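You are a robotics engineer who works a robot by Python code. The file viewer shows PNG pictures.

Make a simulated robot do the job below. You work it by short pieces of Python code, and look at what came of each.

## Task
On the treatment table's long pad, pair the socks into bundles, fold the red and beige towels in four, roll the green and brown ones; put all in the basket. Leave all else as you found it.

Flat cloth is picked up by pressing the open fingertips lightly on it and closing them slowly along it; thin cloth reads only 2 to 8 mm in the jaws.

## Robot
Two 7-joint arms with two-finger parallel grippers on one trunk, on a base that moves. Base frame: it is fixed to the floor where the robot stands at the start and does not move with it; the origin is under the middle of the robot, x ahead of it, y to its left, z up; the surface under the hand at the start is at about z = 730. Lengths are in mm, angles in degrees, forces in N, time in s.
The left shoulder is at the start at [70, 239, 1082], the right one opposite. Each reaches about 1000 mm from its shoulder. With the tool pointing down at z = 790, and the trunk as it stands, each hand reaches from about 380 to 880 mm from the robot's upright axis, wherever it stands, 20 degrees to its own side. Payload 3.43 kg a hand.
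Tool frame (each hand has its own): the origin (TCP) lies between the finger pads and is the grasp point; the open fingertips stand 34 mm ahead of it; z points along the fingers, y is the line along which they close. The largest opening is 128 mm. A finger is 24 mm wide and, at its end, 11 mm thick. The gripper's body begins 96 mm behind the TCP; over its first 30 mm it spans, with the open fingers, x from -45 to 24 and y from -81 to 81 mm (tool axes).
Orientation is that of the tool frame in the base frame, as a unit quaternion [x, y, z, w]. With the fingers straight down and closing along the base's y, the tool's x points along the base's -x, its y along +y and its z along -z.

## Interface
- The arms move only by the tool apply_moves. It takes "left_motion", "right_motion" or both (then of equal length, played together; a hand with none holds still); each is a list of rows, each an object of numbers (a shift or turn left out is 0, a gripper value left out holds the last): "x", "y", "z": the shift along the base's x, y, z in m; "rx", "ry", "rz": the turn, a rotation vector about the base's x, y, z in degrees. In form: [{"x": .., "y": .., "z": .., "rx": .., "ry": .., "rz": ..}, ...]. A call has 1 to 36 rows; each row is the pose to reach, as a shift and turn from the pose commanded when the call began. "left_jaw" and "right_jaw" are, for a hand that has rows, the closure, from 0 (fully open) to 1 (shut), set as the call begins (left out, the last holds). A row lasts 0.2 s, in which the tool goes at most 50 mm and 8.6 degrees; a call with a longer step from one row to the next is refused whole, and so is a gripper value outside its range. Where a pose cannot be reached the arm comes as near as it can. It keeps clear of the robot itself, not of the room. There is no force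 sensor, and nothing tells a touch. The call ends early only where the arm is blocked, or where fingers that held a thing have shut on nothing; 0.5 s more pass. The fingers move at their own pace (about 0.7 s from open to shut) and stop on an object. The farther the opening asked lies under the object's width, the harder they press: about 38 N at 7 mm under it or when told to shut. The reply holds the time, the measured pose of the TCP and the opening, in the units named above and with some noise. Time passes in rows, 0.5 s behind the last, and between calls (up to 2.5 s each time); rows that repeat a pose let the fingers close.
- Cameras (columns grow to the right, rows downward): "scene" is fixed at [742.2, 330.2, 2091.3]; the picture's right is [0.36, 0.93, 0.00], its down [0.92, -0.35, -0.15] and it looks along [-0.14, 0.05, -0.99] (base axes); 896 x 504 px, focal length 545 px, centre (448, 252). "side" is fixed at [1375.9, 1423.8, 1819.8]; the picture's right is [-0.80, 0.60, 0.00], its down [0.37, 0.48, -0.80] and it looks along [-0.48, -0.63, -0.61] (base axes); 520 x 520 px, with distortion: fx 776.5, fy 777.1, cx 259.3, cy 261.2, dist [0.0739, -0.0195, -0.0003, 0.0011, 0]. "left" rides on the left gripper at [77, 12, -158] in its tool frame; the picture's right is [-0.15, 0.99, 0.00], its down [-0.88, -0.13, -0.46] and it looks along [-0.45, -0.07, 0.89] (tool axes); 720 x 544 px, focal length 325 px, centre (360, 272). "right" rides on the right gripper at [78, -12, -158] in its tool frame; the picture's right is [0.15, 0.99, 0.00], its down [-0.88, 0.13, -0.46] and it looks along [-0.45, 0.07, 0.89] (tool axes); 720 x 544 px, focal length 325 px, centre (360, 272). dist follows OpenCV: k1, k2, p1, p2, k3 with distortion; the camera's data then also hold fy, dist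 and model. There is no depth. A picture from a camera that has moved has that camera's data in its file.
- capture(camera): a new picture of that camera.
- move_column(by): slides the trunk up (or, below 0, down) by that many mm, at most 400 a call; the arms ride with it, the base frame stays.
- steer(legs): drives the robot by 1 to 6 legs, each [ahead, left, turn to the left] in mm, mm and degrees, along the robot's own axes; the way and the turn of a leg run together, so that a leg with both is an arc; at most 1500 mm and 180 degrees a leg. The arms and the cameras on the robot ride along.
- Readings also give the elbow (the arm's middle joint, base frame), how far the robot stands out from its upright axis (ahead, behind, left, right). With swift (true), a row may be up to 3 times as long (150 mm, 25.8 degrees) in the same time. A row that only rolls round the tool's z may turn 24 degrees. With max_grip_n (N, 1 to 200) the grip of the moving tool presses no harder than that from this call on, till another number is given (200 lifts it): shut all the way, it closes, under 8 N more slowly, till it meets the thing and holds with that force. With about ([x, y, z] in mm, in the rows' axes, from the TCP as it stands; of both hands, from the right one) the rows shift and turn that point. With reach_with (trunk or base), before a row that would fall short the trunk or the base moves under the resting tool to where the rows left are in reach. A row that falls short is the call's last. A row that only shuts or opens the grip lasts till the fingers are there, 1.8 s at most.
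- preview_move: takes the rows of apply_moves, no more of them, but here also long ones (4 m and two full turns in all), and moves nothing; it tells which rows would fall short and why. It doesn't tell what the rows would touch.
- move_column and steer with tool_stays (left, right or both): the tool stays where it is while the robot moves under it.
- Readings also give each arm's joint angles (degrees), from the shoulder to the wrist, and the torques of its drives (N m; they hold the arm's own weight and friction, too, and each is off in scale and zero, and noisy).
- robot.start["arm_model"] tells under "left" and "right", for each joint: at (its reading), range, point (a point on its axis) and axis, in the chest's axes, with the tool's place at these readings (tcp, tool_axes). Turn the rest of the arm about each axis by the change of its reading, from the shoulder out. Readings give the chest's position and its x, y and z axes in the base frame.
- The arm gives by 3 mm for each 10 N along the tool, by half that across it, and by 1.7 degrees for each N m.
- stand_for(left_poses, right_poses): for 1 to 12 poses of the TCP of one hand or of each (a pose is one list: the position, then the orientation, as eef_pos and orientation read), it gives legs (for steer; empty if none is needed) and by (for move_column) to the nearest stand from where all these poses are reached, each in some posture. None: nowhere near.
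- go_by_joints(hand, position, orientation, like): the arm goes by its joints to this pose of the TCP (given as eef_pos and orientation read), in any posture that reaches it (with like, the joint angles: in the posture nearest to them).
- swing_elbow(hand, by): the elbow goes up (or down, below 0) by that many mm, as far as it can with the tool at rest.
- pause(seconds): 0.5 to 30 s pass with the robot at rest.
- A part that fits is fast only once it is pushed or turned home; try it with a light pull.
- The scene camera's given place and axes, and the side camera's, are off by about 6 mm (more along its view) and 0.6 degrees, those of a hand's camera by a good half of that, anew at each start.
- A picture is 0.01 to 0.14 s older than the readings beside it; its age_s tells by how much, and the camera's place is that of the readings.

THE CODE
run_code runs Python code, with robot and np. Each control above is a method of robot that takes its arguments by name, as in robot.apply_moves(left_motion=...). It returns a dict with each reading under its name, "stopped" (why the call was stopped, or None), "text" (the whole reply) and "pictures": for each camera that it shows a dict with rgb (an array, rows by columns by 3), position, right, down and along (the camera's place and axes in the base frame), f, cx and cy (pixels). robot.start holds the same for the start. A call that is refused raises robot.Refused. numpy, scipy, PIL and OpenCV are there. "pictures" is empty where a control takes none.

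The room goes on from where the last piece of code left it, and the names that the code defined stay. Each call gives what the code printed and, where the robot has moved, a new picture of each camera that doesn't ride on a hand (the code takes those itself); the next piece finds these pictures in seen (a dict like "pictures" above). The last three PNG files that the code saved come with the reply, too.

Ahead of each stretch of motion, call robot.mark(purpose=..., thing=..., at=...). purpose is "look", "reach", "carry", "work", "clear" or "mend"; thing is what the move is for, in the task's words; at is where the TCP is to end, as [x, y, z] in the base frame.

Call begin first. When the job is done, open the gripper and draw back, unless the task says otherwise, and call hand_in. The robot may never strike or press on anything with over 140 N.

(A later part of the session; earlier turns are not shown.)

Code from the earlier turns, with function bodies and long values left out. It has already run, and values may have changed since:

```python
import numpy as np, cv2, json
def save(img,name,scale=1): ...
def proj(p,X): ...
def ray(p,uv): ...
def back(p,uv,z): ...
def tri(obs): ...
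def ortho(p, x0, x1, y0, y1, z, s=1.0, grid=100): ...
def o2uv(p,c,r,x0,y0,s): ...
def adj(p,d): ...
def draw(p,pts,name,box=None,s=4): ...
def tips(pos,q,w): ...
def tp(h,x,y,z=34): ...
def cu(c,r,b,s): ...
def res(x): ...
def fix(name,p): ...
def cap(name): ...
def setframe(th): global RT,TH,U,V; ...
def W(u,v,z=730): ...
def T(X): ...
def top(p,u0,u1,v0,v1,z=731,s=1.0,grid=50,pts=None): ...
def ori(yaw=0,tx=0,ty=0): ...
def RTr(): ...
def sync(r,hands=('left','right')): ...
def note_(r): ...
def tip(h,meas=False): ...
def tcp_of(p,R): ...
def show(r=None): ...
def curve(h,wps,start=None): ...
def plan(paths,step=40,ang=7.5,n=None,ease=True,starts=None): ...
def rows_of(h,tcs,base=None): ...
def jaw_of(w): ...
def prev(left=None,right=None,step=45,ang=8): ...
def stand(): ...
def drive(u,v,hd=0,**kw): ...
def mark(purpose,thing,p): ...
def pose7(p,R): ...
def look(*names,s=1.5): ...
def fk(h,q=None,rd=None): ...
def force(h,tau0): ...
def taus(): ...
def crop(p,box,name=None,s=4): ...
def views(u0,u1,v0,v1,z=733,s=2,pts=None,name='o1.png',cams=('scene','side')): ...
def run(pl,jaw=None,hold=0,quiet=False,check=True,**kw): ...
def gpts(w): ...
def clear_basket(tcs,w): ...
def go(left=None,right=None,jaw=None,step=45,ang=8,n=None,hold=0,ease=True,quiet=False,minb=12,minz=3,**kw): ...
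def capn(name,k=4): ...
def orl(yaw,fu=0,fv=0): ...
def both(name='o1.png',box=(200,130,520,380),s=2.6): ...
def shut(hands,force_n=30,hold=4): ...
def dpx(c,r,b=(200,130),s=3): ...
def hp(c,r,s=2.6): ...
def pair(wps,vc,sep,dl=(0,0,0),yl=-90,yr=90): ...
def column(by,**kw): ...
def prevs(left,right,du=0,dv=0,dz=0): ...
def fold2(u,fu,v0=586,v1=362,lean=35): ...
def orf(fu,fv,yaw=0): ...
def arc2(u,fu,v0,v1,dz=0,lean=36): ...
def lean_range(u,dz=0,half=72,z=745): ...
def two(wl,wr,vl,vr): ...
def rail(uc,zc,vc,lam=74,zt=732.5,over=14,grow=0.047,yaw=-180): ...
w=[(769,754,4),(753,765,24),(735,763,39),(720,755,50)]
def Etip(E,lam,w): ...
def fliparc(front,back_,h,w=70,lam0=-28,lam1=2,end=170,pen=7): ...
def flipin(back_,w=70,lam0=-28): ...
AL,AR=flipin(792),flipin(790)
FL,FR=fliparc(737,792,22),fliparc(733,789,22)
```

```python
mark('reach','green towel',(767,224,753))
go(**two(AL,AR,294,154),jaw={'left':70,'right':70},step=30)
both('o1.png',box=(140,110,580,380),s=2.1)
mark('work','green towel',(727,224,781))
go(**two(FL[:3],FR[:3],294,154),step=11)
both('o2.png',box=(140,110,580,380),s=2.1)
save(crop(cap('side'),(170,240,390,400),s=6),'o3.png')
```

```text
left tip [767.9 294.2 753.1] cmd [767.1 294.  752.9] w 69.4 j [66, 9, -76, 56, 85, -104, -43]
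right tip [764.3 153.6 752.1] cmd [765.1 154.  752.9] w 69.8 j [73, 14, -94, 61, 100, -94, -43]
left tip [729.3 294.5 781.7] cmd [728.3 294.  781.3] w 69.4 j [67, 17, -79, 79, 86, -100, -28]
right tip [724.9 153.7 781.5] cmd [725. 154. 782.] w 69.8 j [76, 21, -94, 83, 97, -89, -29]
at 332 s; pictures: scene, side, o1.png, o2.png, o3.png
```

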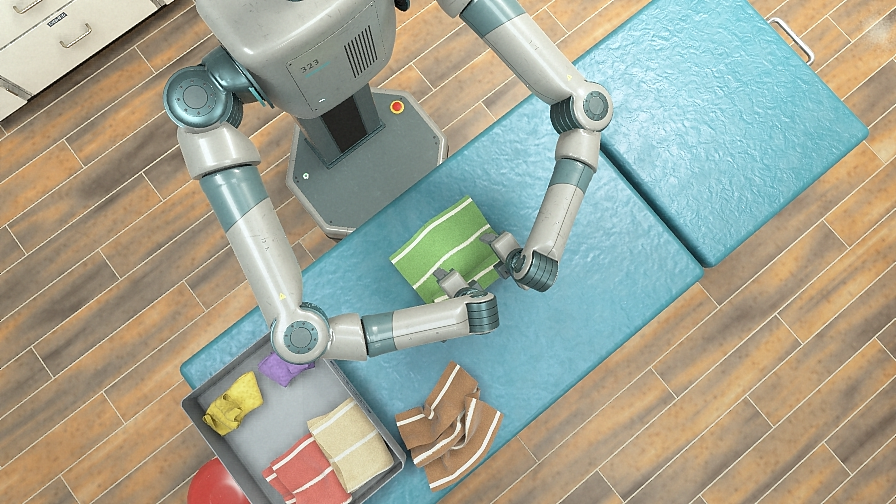

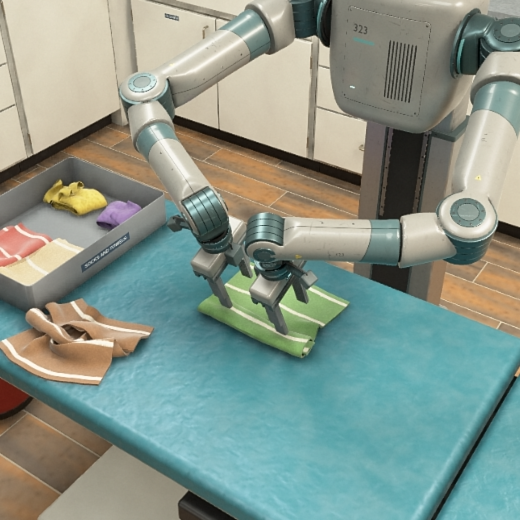

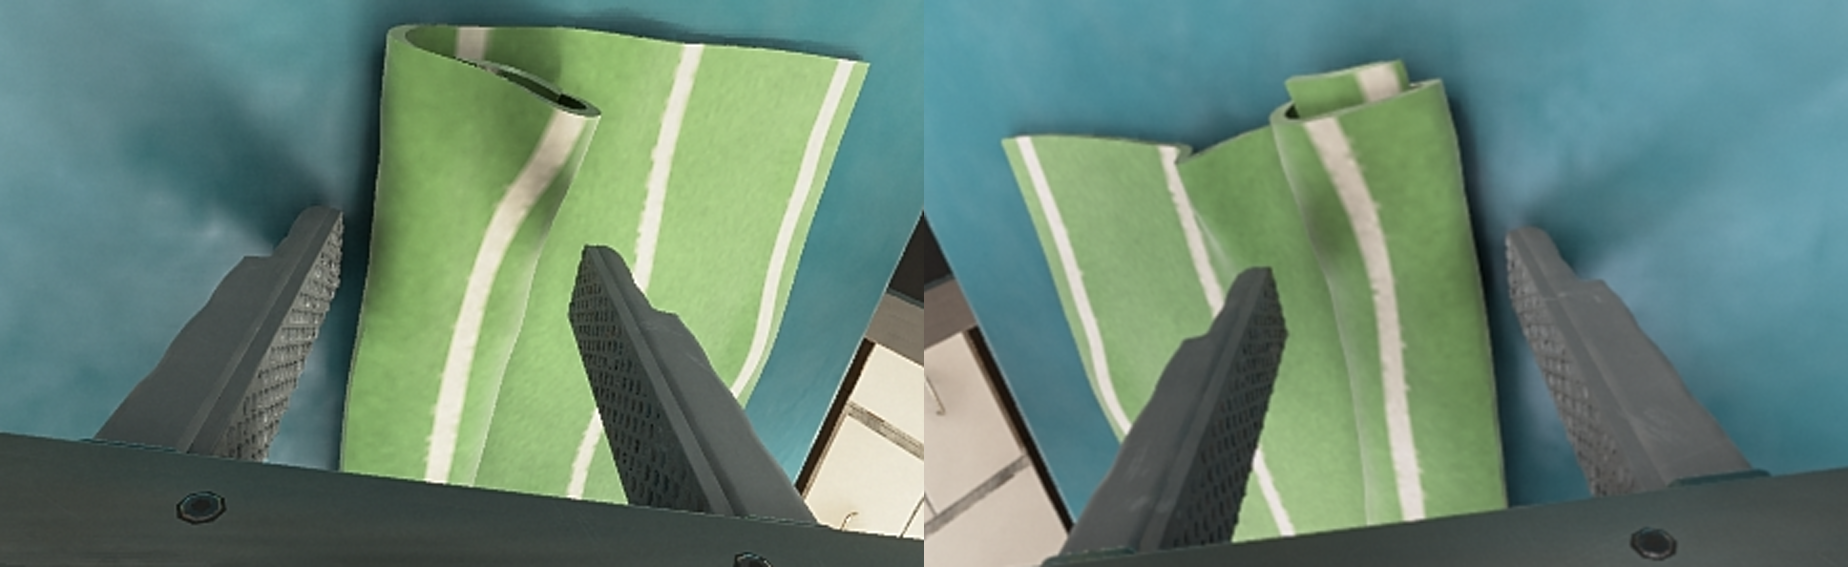

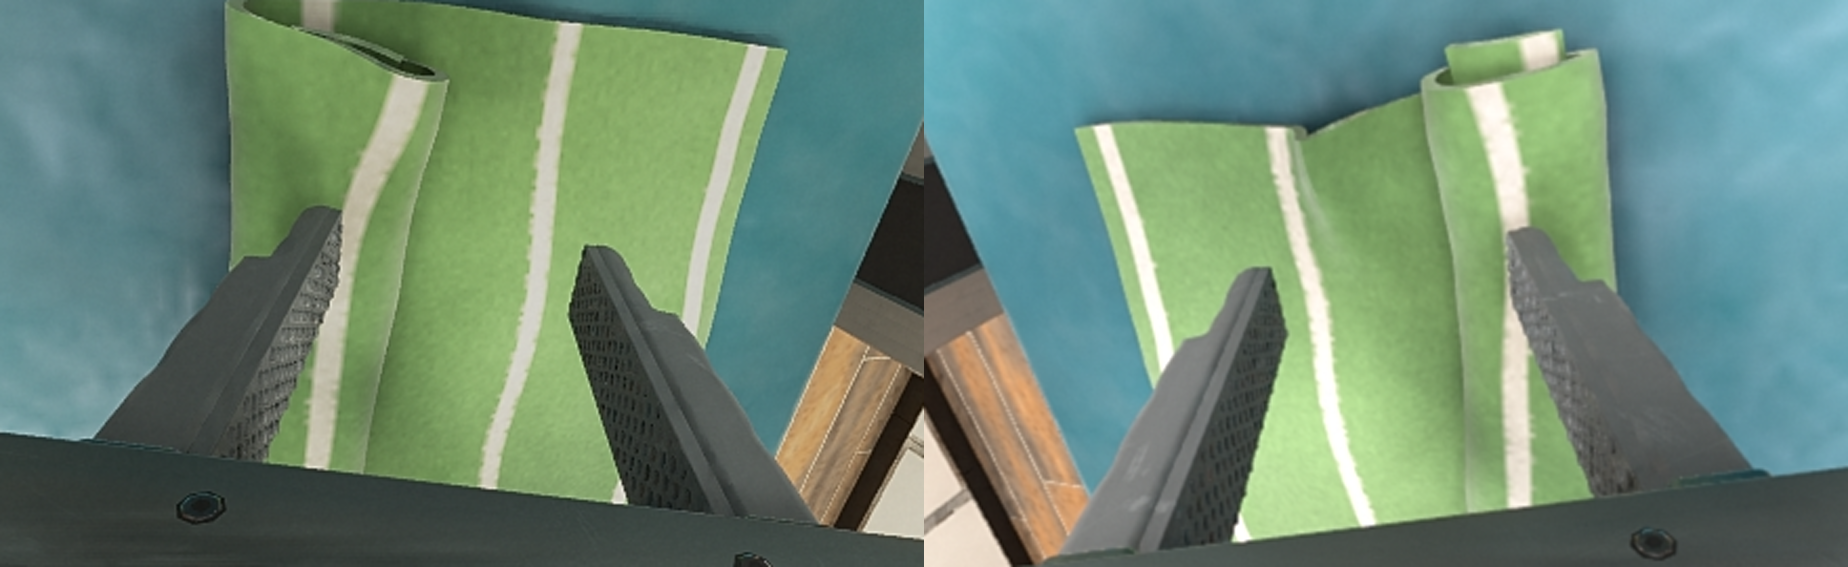

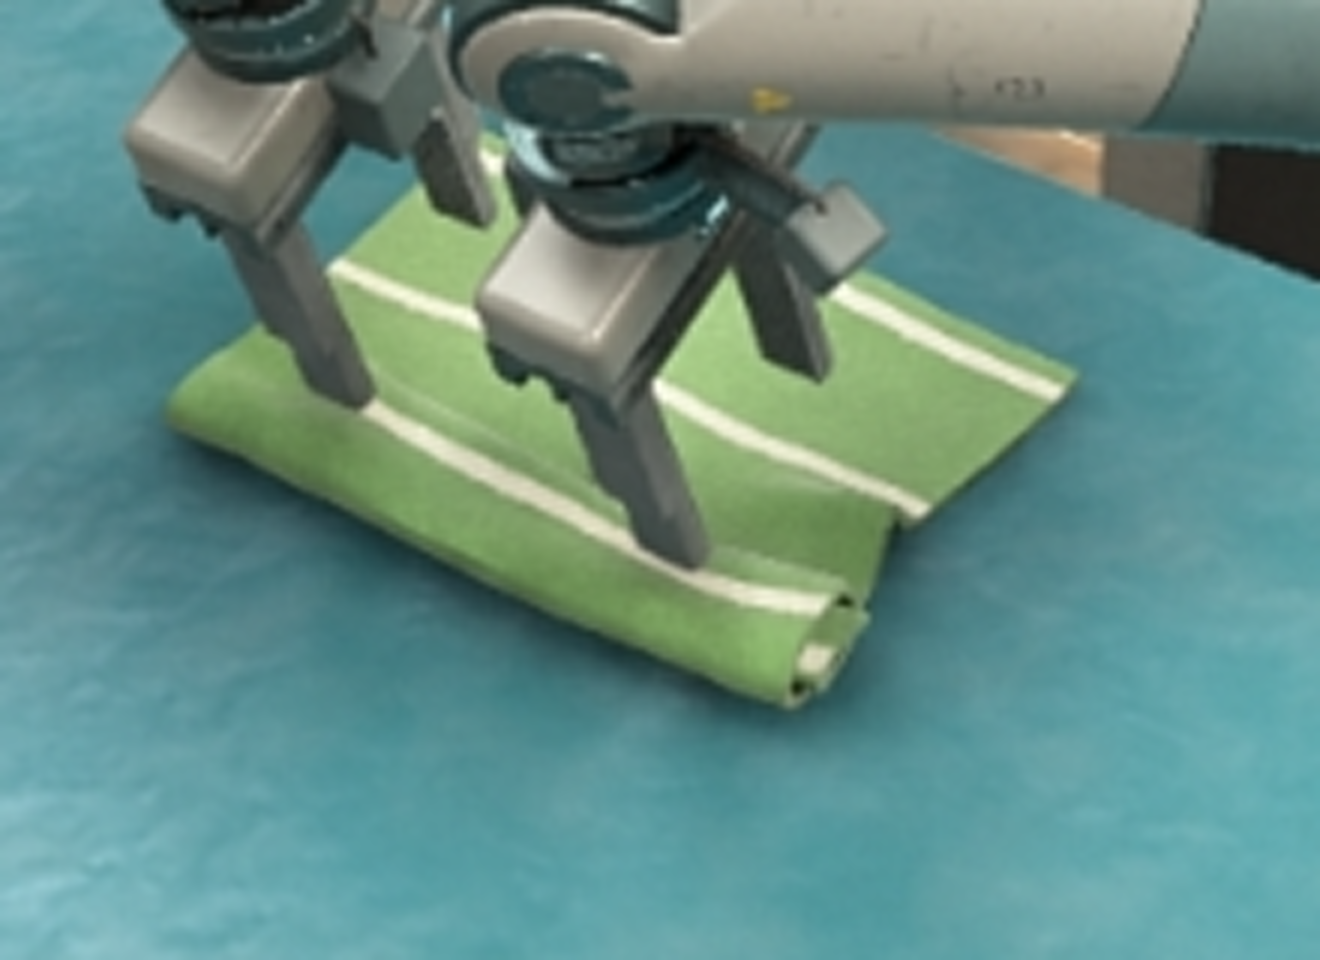

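```python
mark('reach','green towel',(782,224,736))
go(**two([(765,778,-16),(783,760,-12),(783,736,-11)],[(762,778,-16),(780,760,-12),(780,736,-11)],294,154),jaw={'left':32,'right':32},step=25)
both('o1.png',box=(140,110,580,380),s=2.1)
mark('work','green towel',(782,224,736))
shut(['left','right'],force_n=20)
both('o2.png',box=(140,110,580,380),s=2.1)
```

```text
left tip [783.4 294.3 738.5] cmd [783. 294. 736.] w 32.0 j [66, 16, -81, 75, 76, -92, -32]
right tip [779.2 154.1 737.9] cmd [780. 154. 736.] w 30.0 j [74, 20, -96, 78, 87, -81, -32]
left tip [784.5 293.5 739.9] cmd [783. 294. 736.] w 6.2 j [66, 16, -81, 75, 76, -92, -32]
right tip [780.9 154.7 739.8] cmd [780. 154. 736.] w 6.6 j [74, 20, -96, 79, 87, -81, -31]
at 336 s; pictures: scene, side, o1.png, o2.png
```

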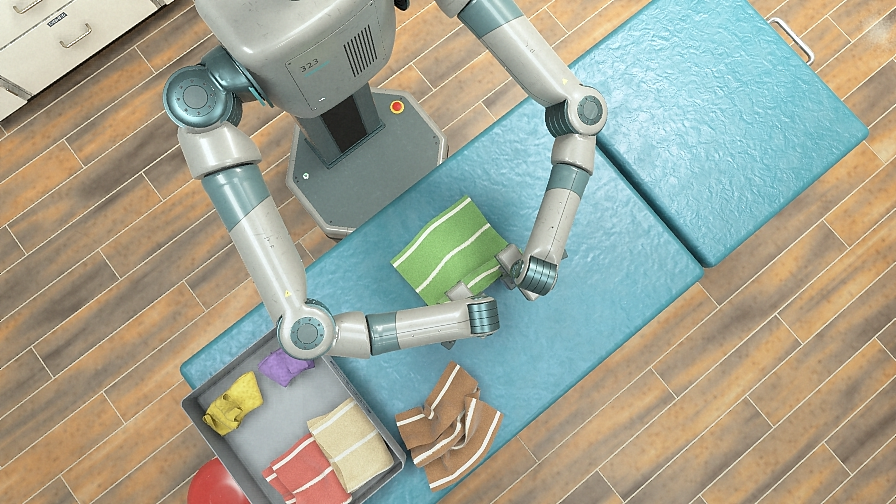

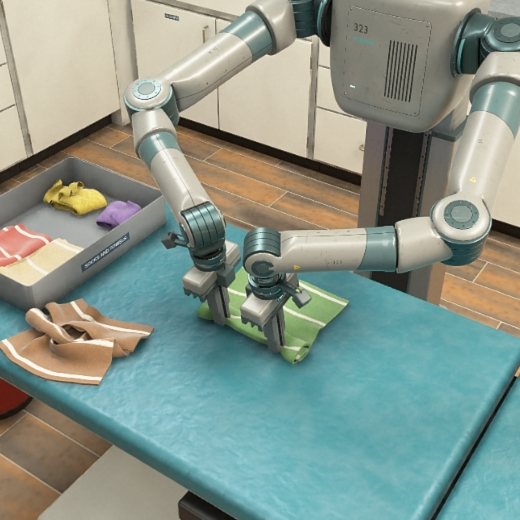

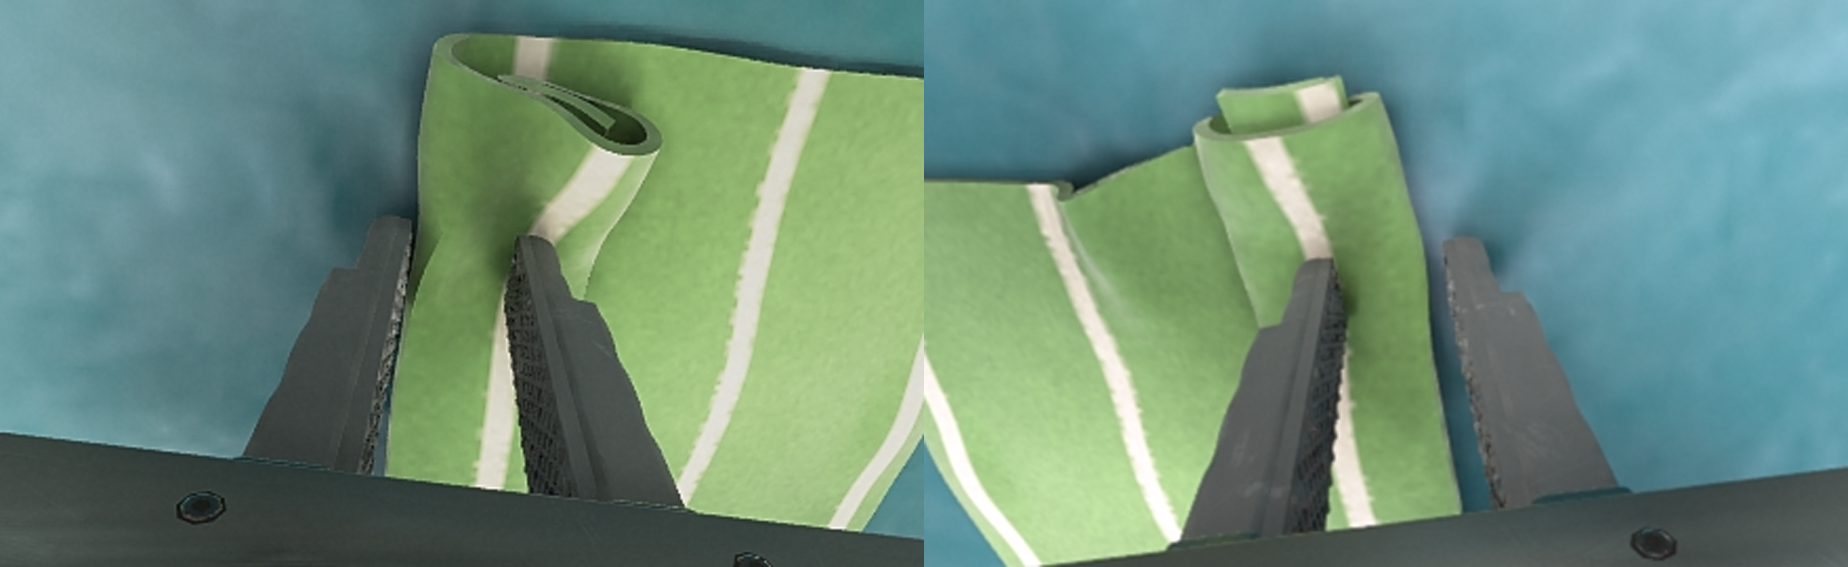

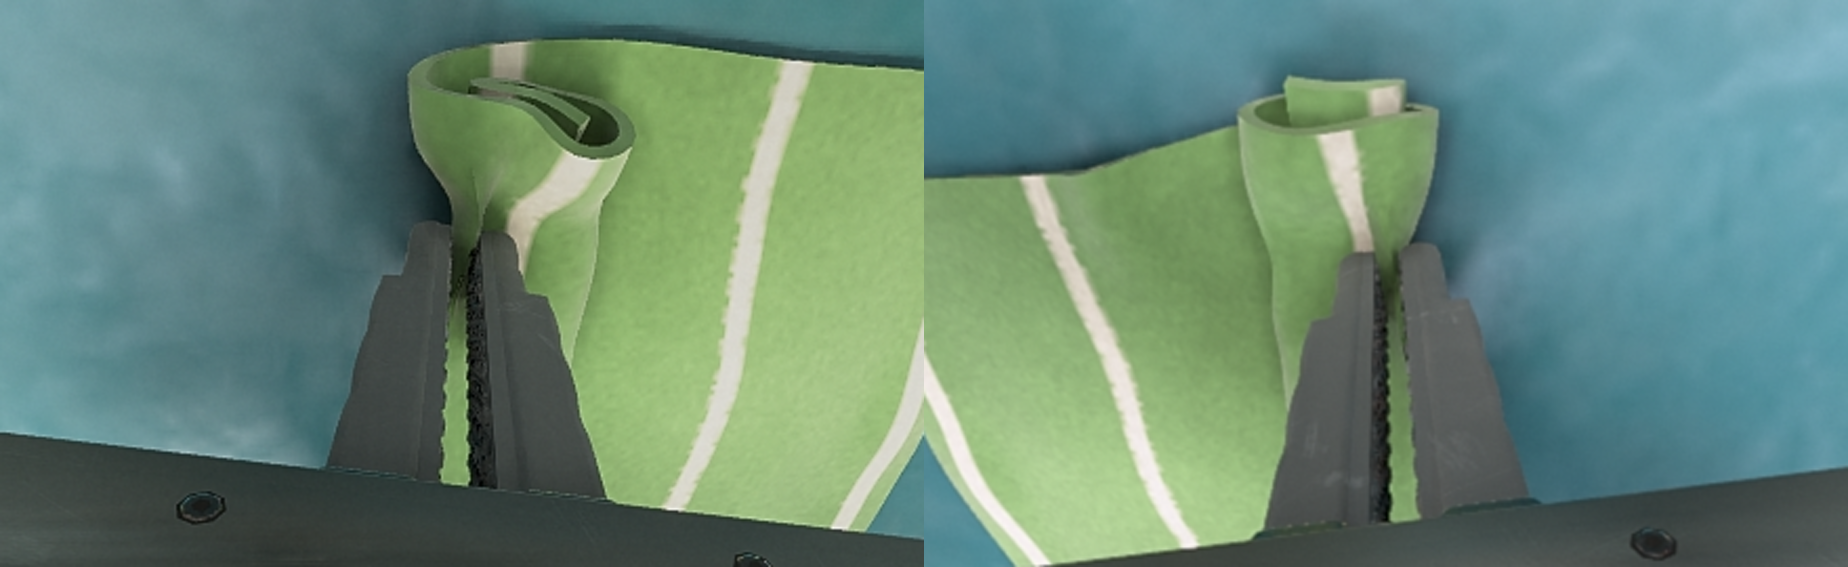

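```python
mark('work','green towel',(696,224,754))
wl=[(781,757,2),(765,770,16),(740,772,31),(715,765,43),(699,754,50)]
wr=[(778,757,2),(761,771,16),(735,773,31),(710,766,43),(694,754,50)]
go(**two(wl,wr,294,154),step=25,ang=8)
both('o2.png',box=(200,110,540,330),s=2.7)
views(540,820,40,420,z=745,s=2.5,name='o1.png')
save(crop(cap('side'),(170,240,390,400),s=6),'o3.png')
```

```text
left tip [698.9 294.2 755.1] cmd [699. 294. 754.] w 4.3 j [54, 24, -105, 126, -2, -101, 13]
right tip [693.1 154.1 753.6] cmd [694. 154. 754.] w 5.1 j [64, 24, -118, 128, 1, -101, 26]
at 339 s; pictures: scene, side, o2.png, o1.png, o3.png
```

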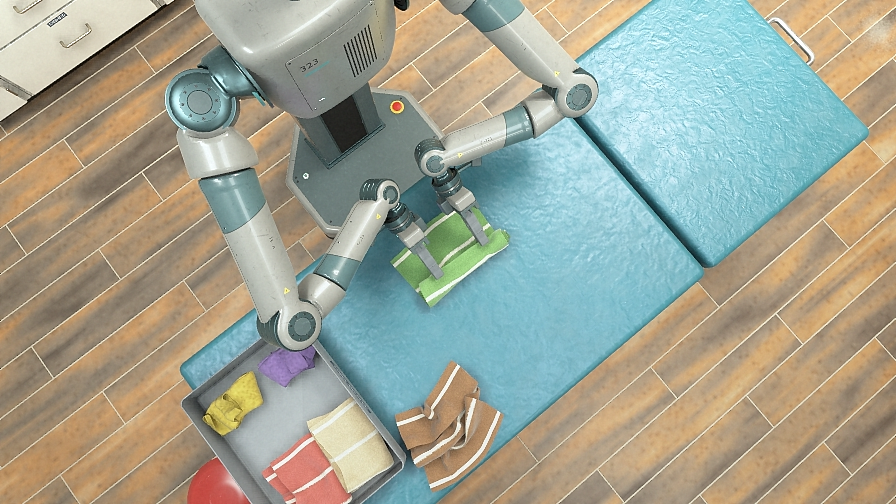

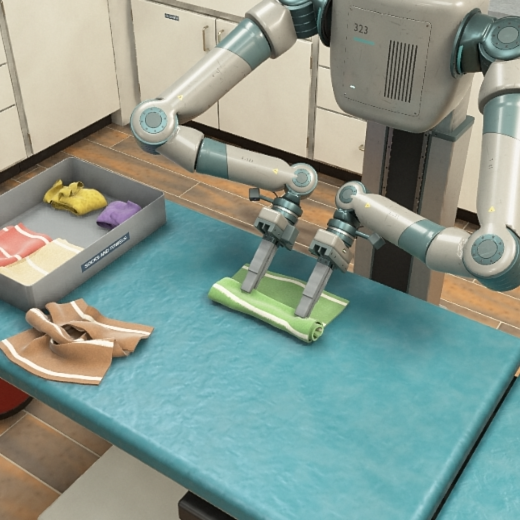

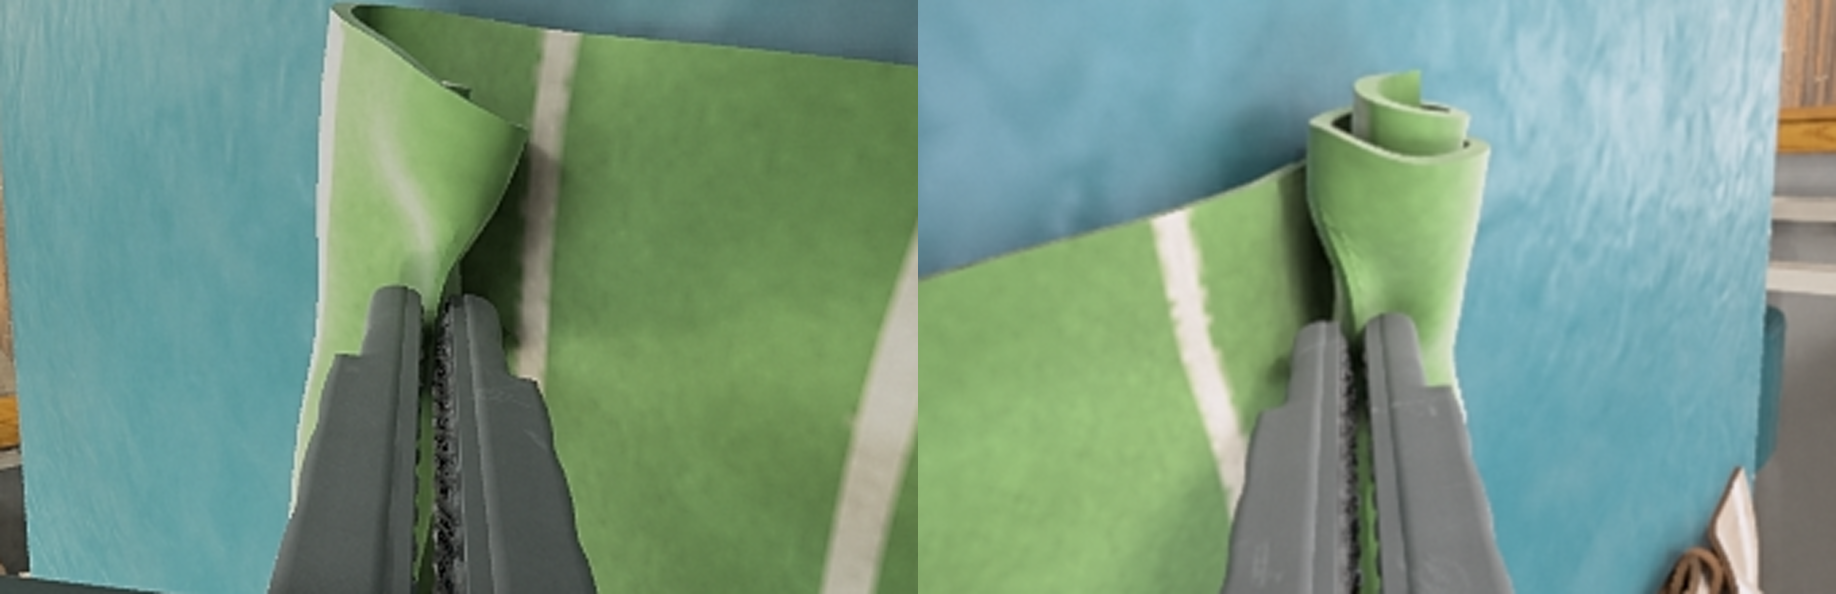

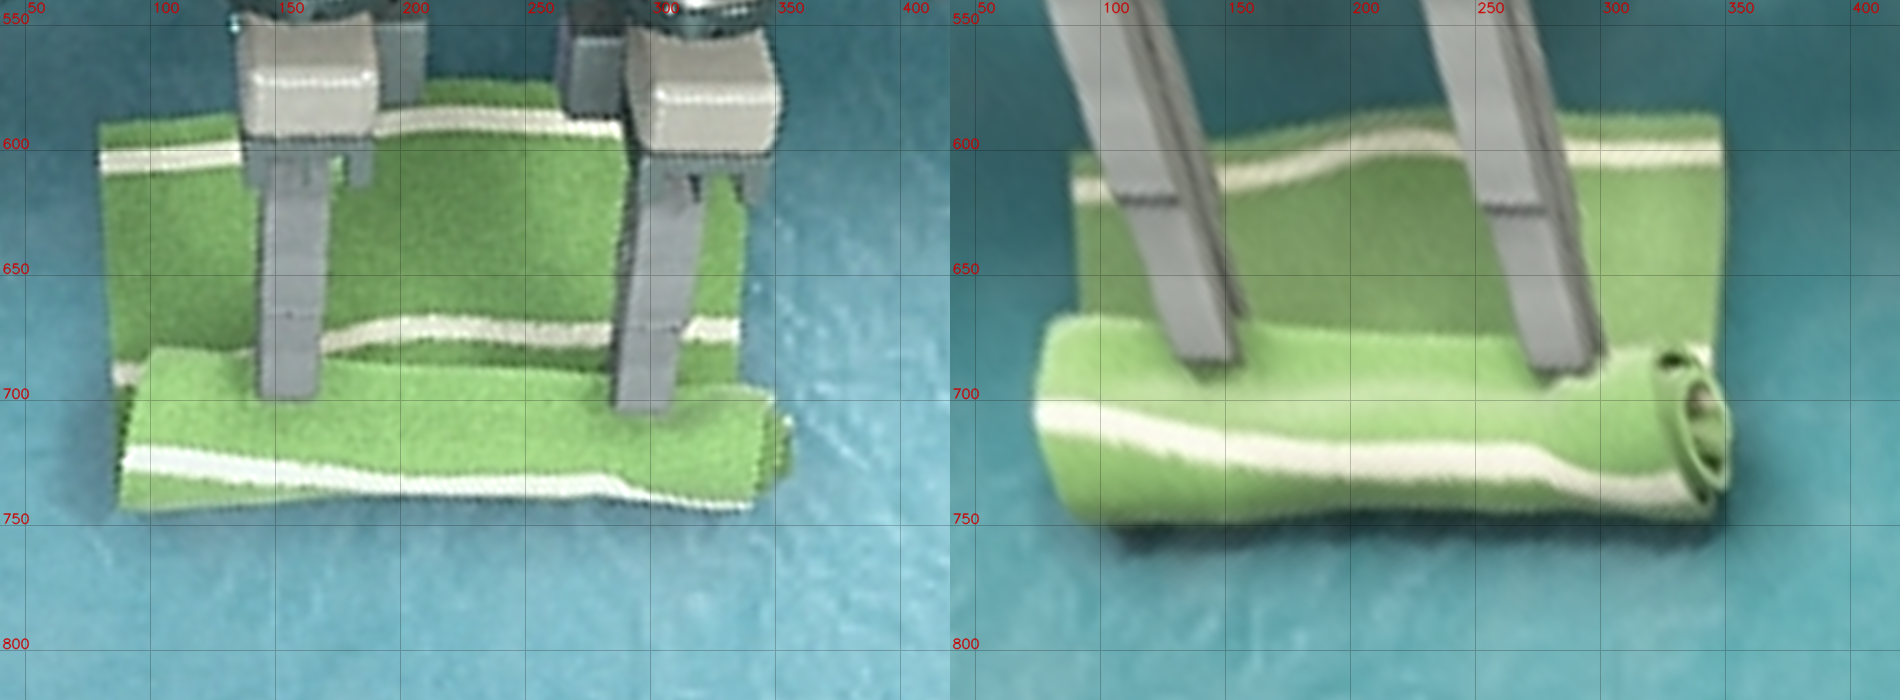

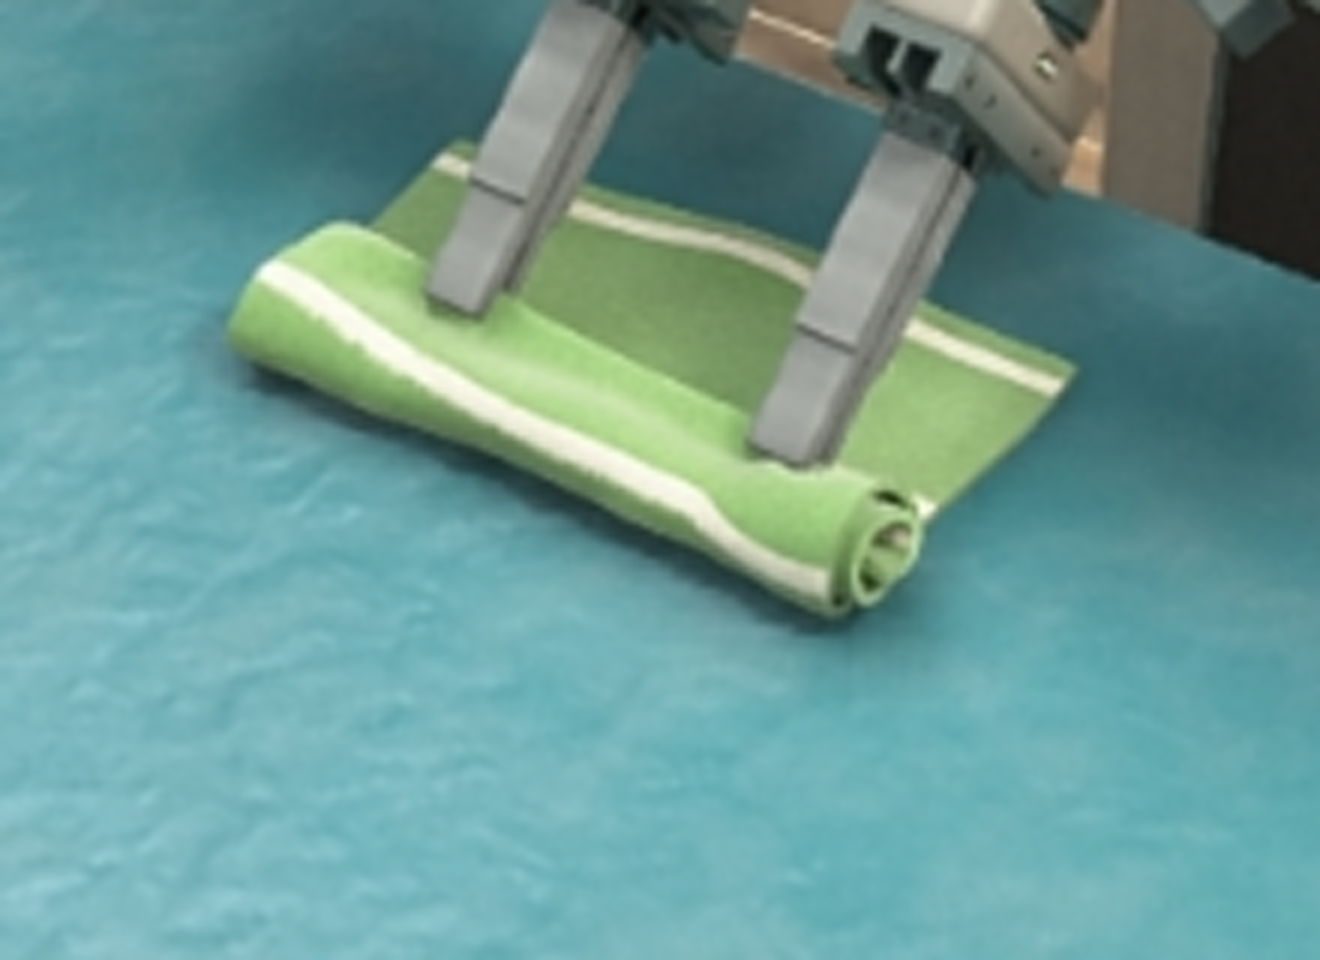

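```python
mark('work','green towel',(692,224,751))
go(**two([(693,751,48)],[(691,751,48)],294,154),n=1,quiet=True)
mark('clear','green towel',(690,224,790))
go(**two([(693,751,48)],[(691,751,48)],294,154),n=1,hold=1,jaw={'left':19,'right':19},quiet=True)
go(**two([(683,757,40),(677,771,28),(690,792,8)],[(680,757,40),(674,771,28),(688,792,8)],294,154),step=20)
both('o2.png',box=(140,90,580,360),s=2.1)
views(540,820,40,420,z=745,s=2.5,name='o1.png')
save(crop(cap('side'),(170,240,390,400),s=6),'o3.png')
```

```text
left tip [690.8 294.8 791.2] cmd [690. 294. 792.] w 19.1 j [64, 25, -83, 116, 59, -95, -3]
right tip [687.8 153.8 790.7] cmd [688. 154. 792.] w 18.7 j [77, 29, -99, 118, 64, -83, 2]
at 344 s; pictures: scene, side, o2.png, o1.png, o3.png
```

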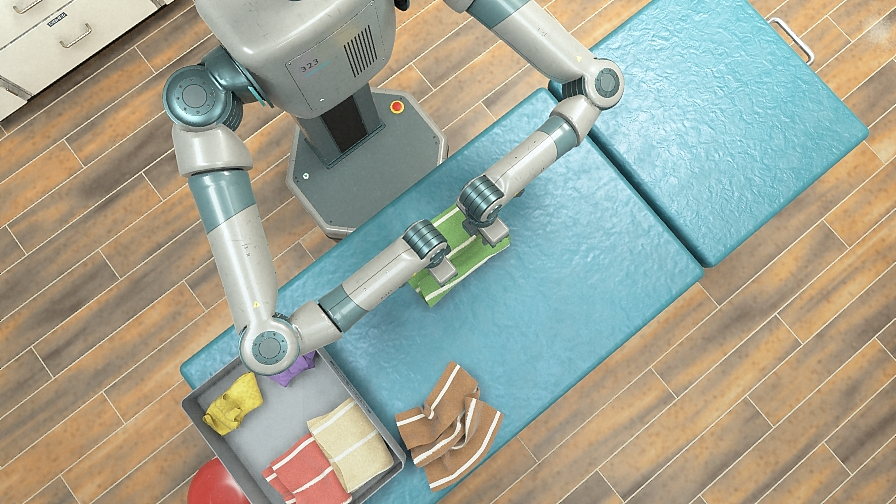

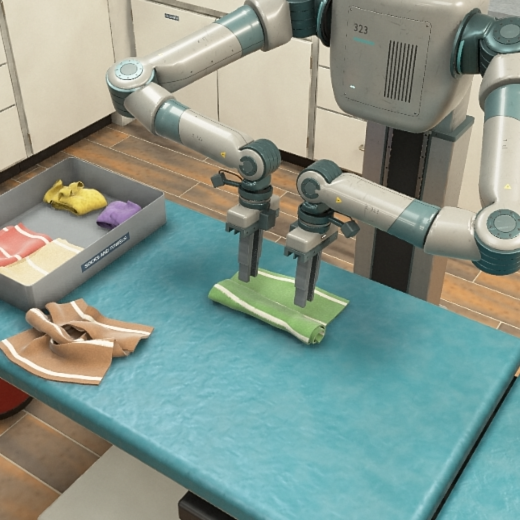

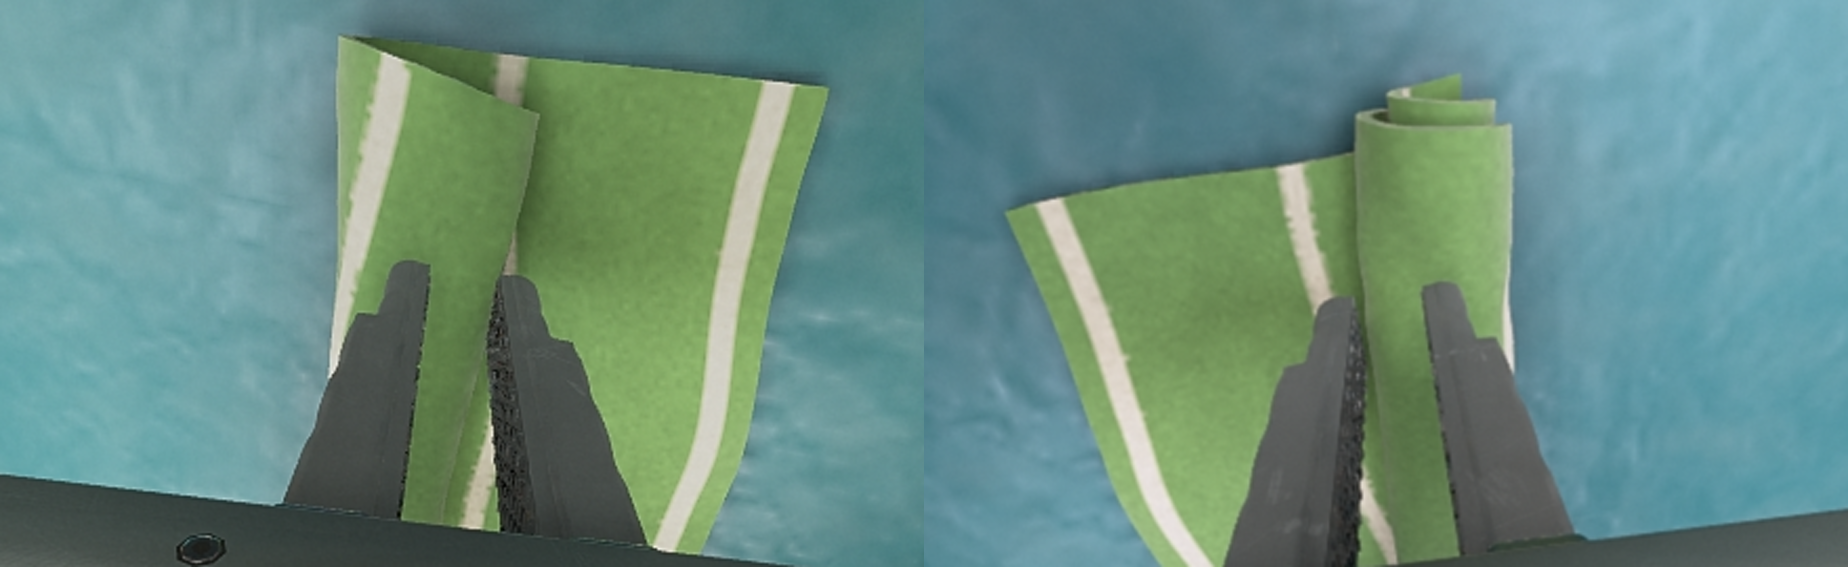

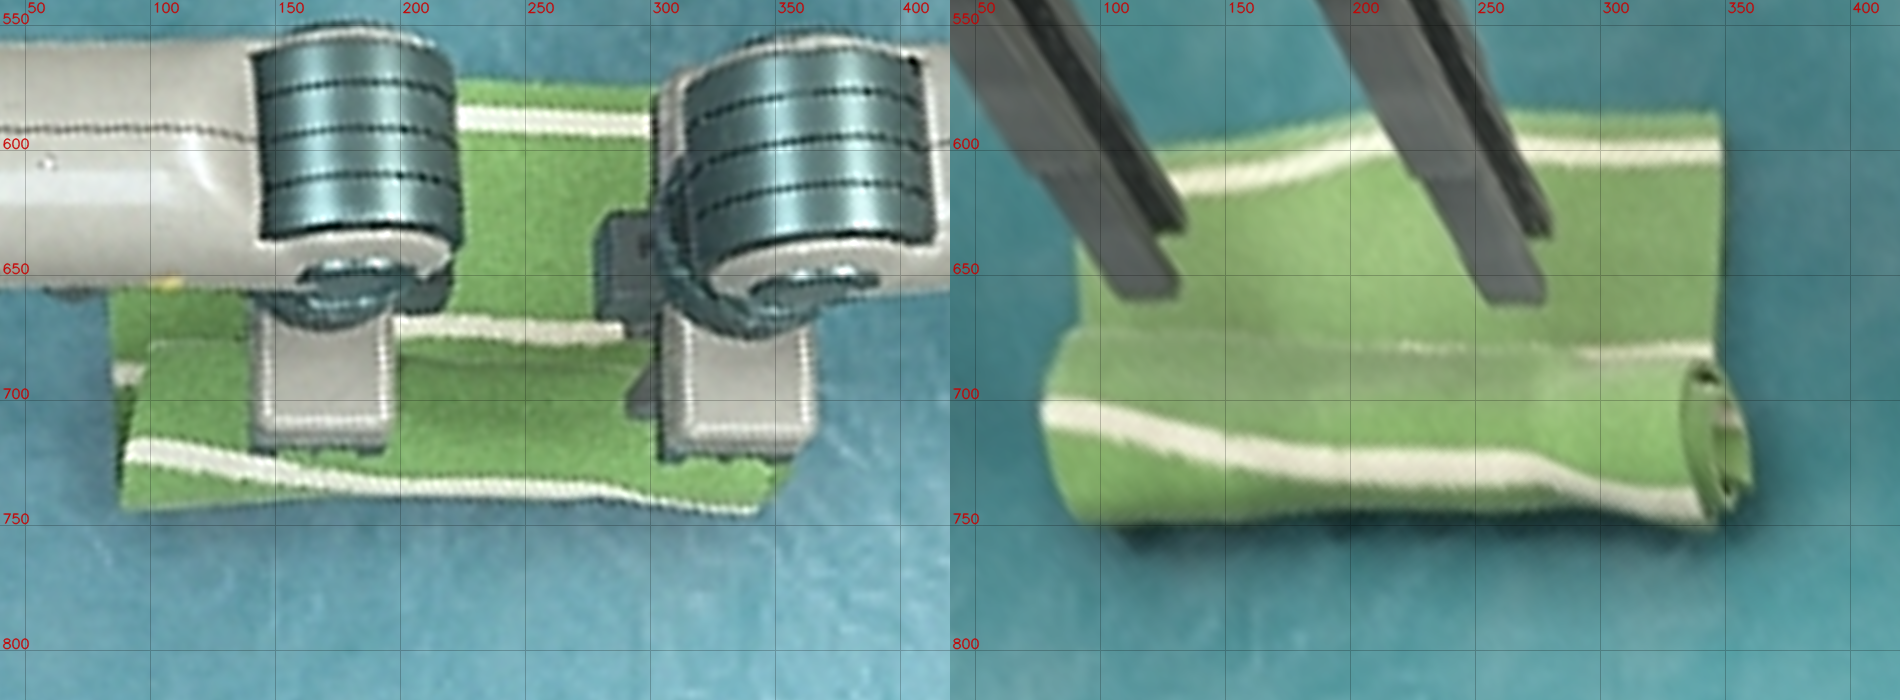

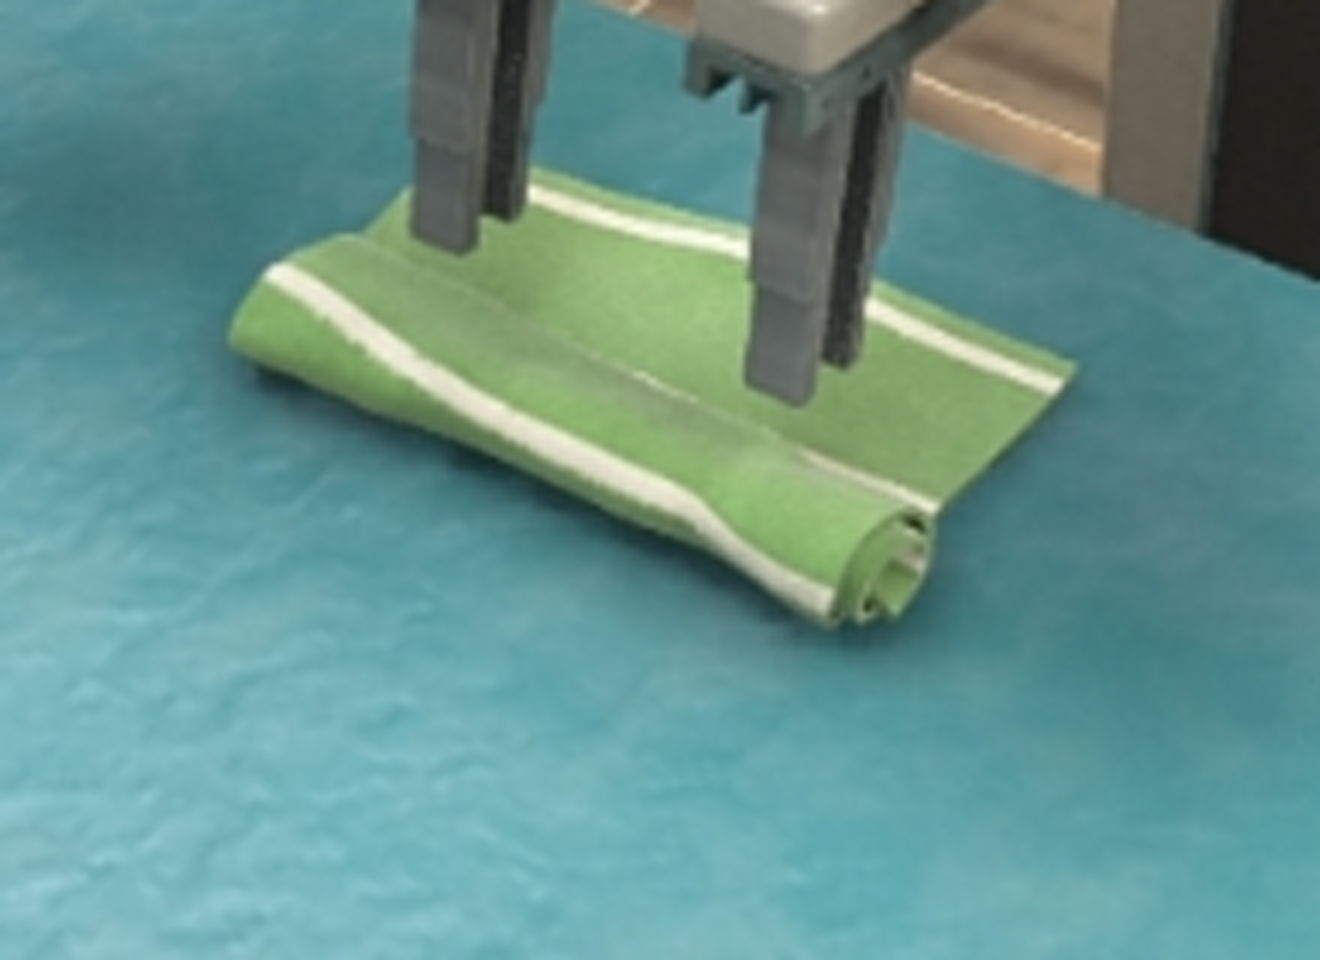

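```python
mark('work','green towel',(659,224,733))
go(**two([(668,770,6),(663,748,5),(663.5,732.3,5)],[(660,770,6),(654,748,5),(654.5,732.3,5)],294,150),step=25,quiet=True)
go(**two([(663.5,732.5,5)],[(654.5,732.8,5)],294,150),n=1,hold=1,jaw={'left':30,'right':42})
both('o2.png',box=(140,90,580,360),s=2.1)
views(540,820,40,420,z=745,s=2.5,name='o1.png')
save(crop(cap('side'),(170,240,390,400),s=6),'o3.png')
```

```text
left tip [664.2 294.2 734.3] cmd [663.5 294.  732.5] w 29.6 j [59, 25, -86, 113, 56, -92, -4]
right tip [655.4 150.2 734.6] cmd [654.5 150.  732.8] w 41.3 j [71, 29, -102, 117, 60, -80, 3]
at 346 s; pictures: scene, side, o2.png, o1.png, o3.png
```

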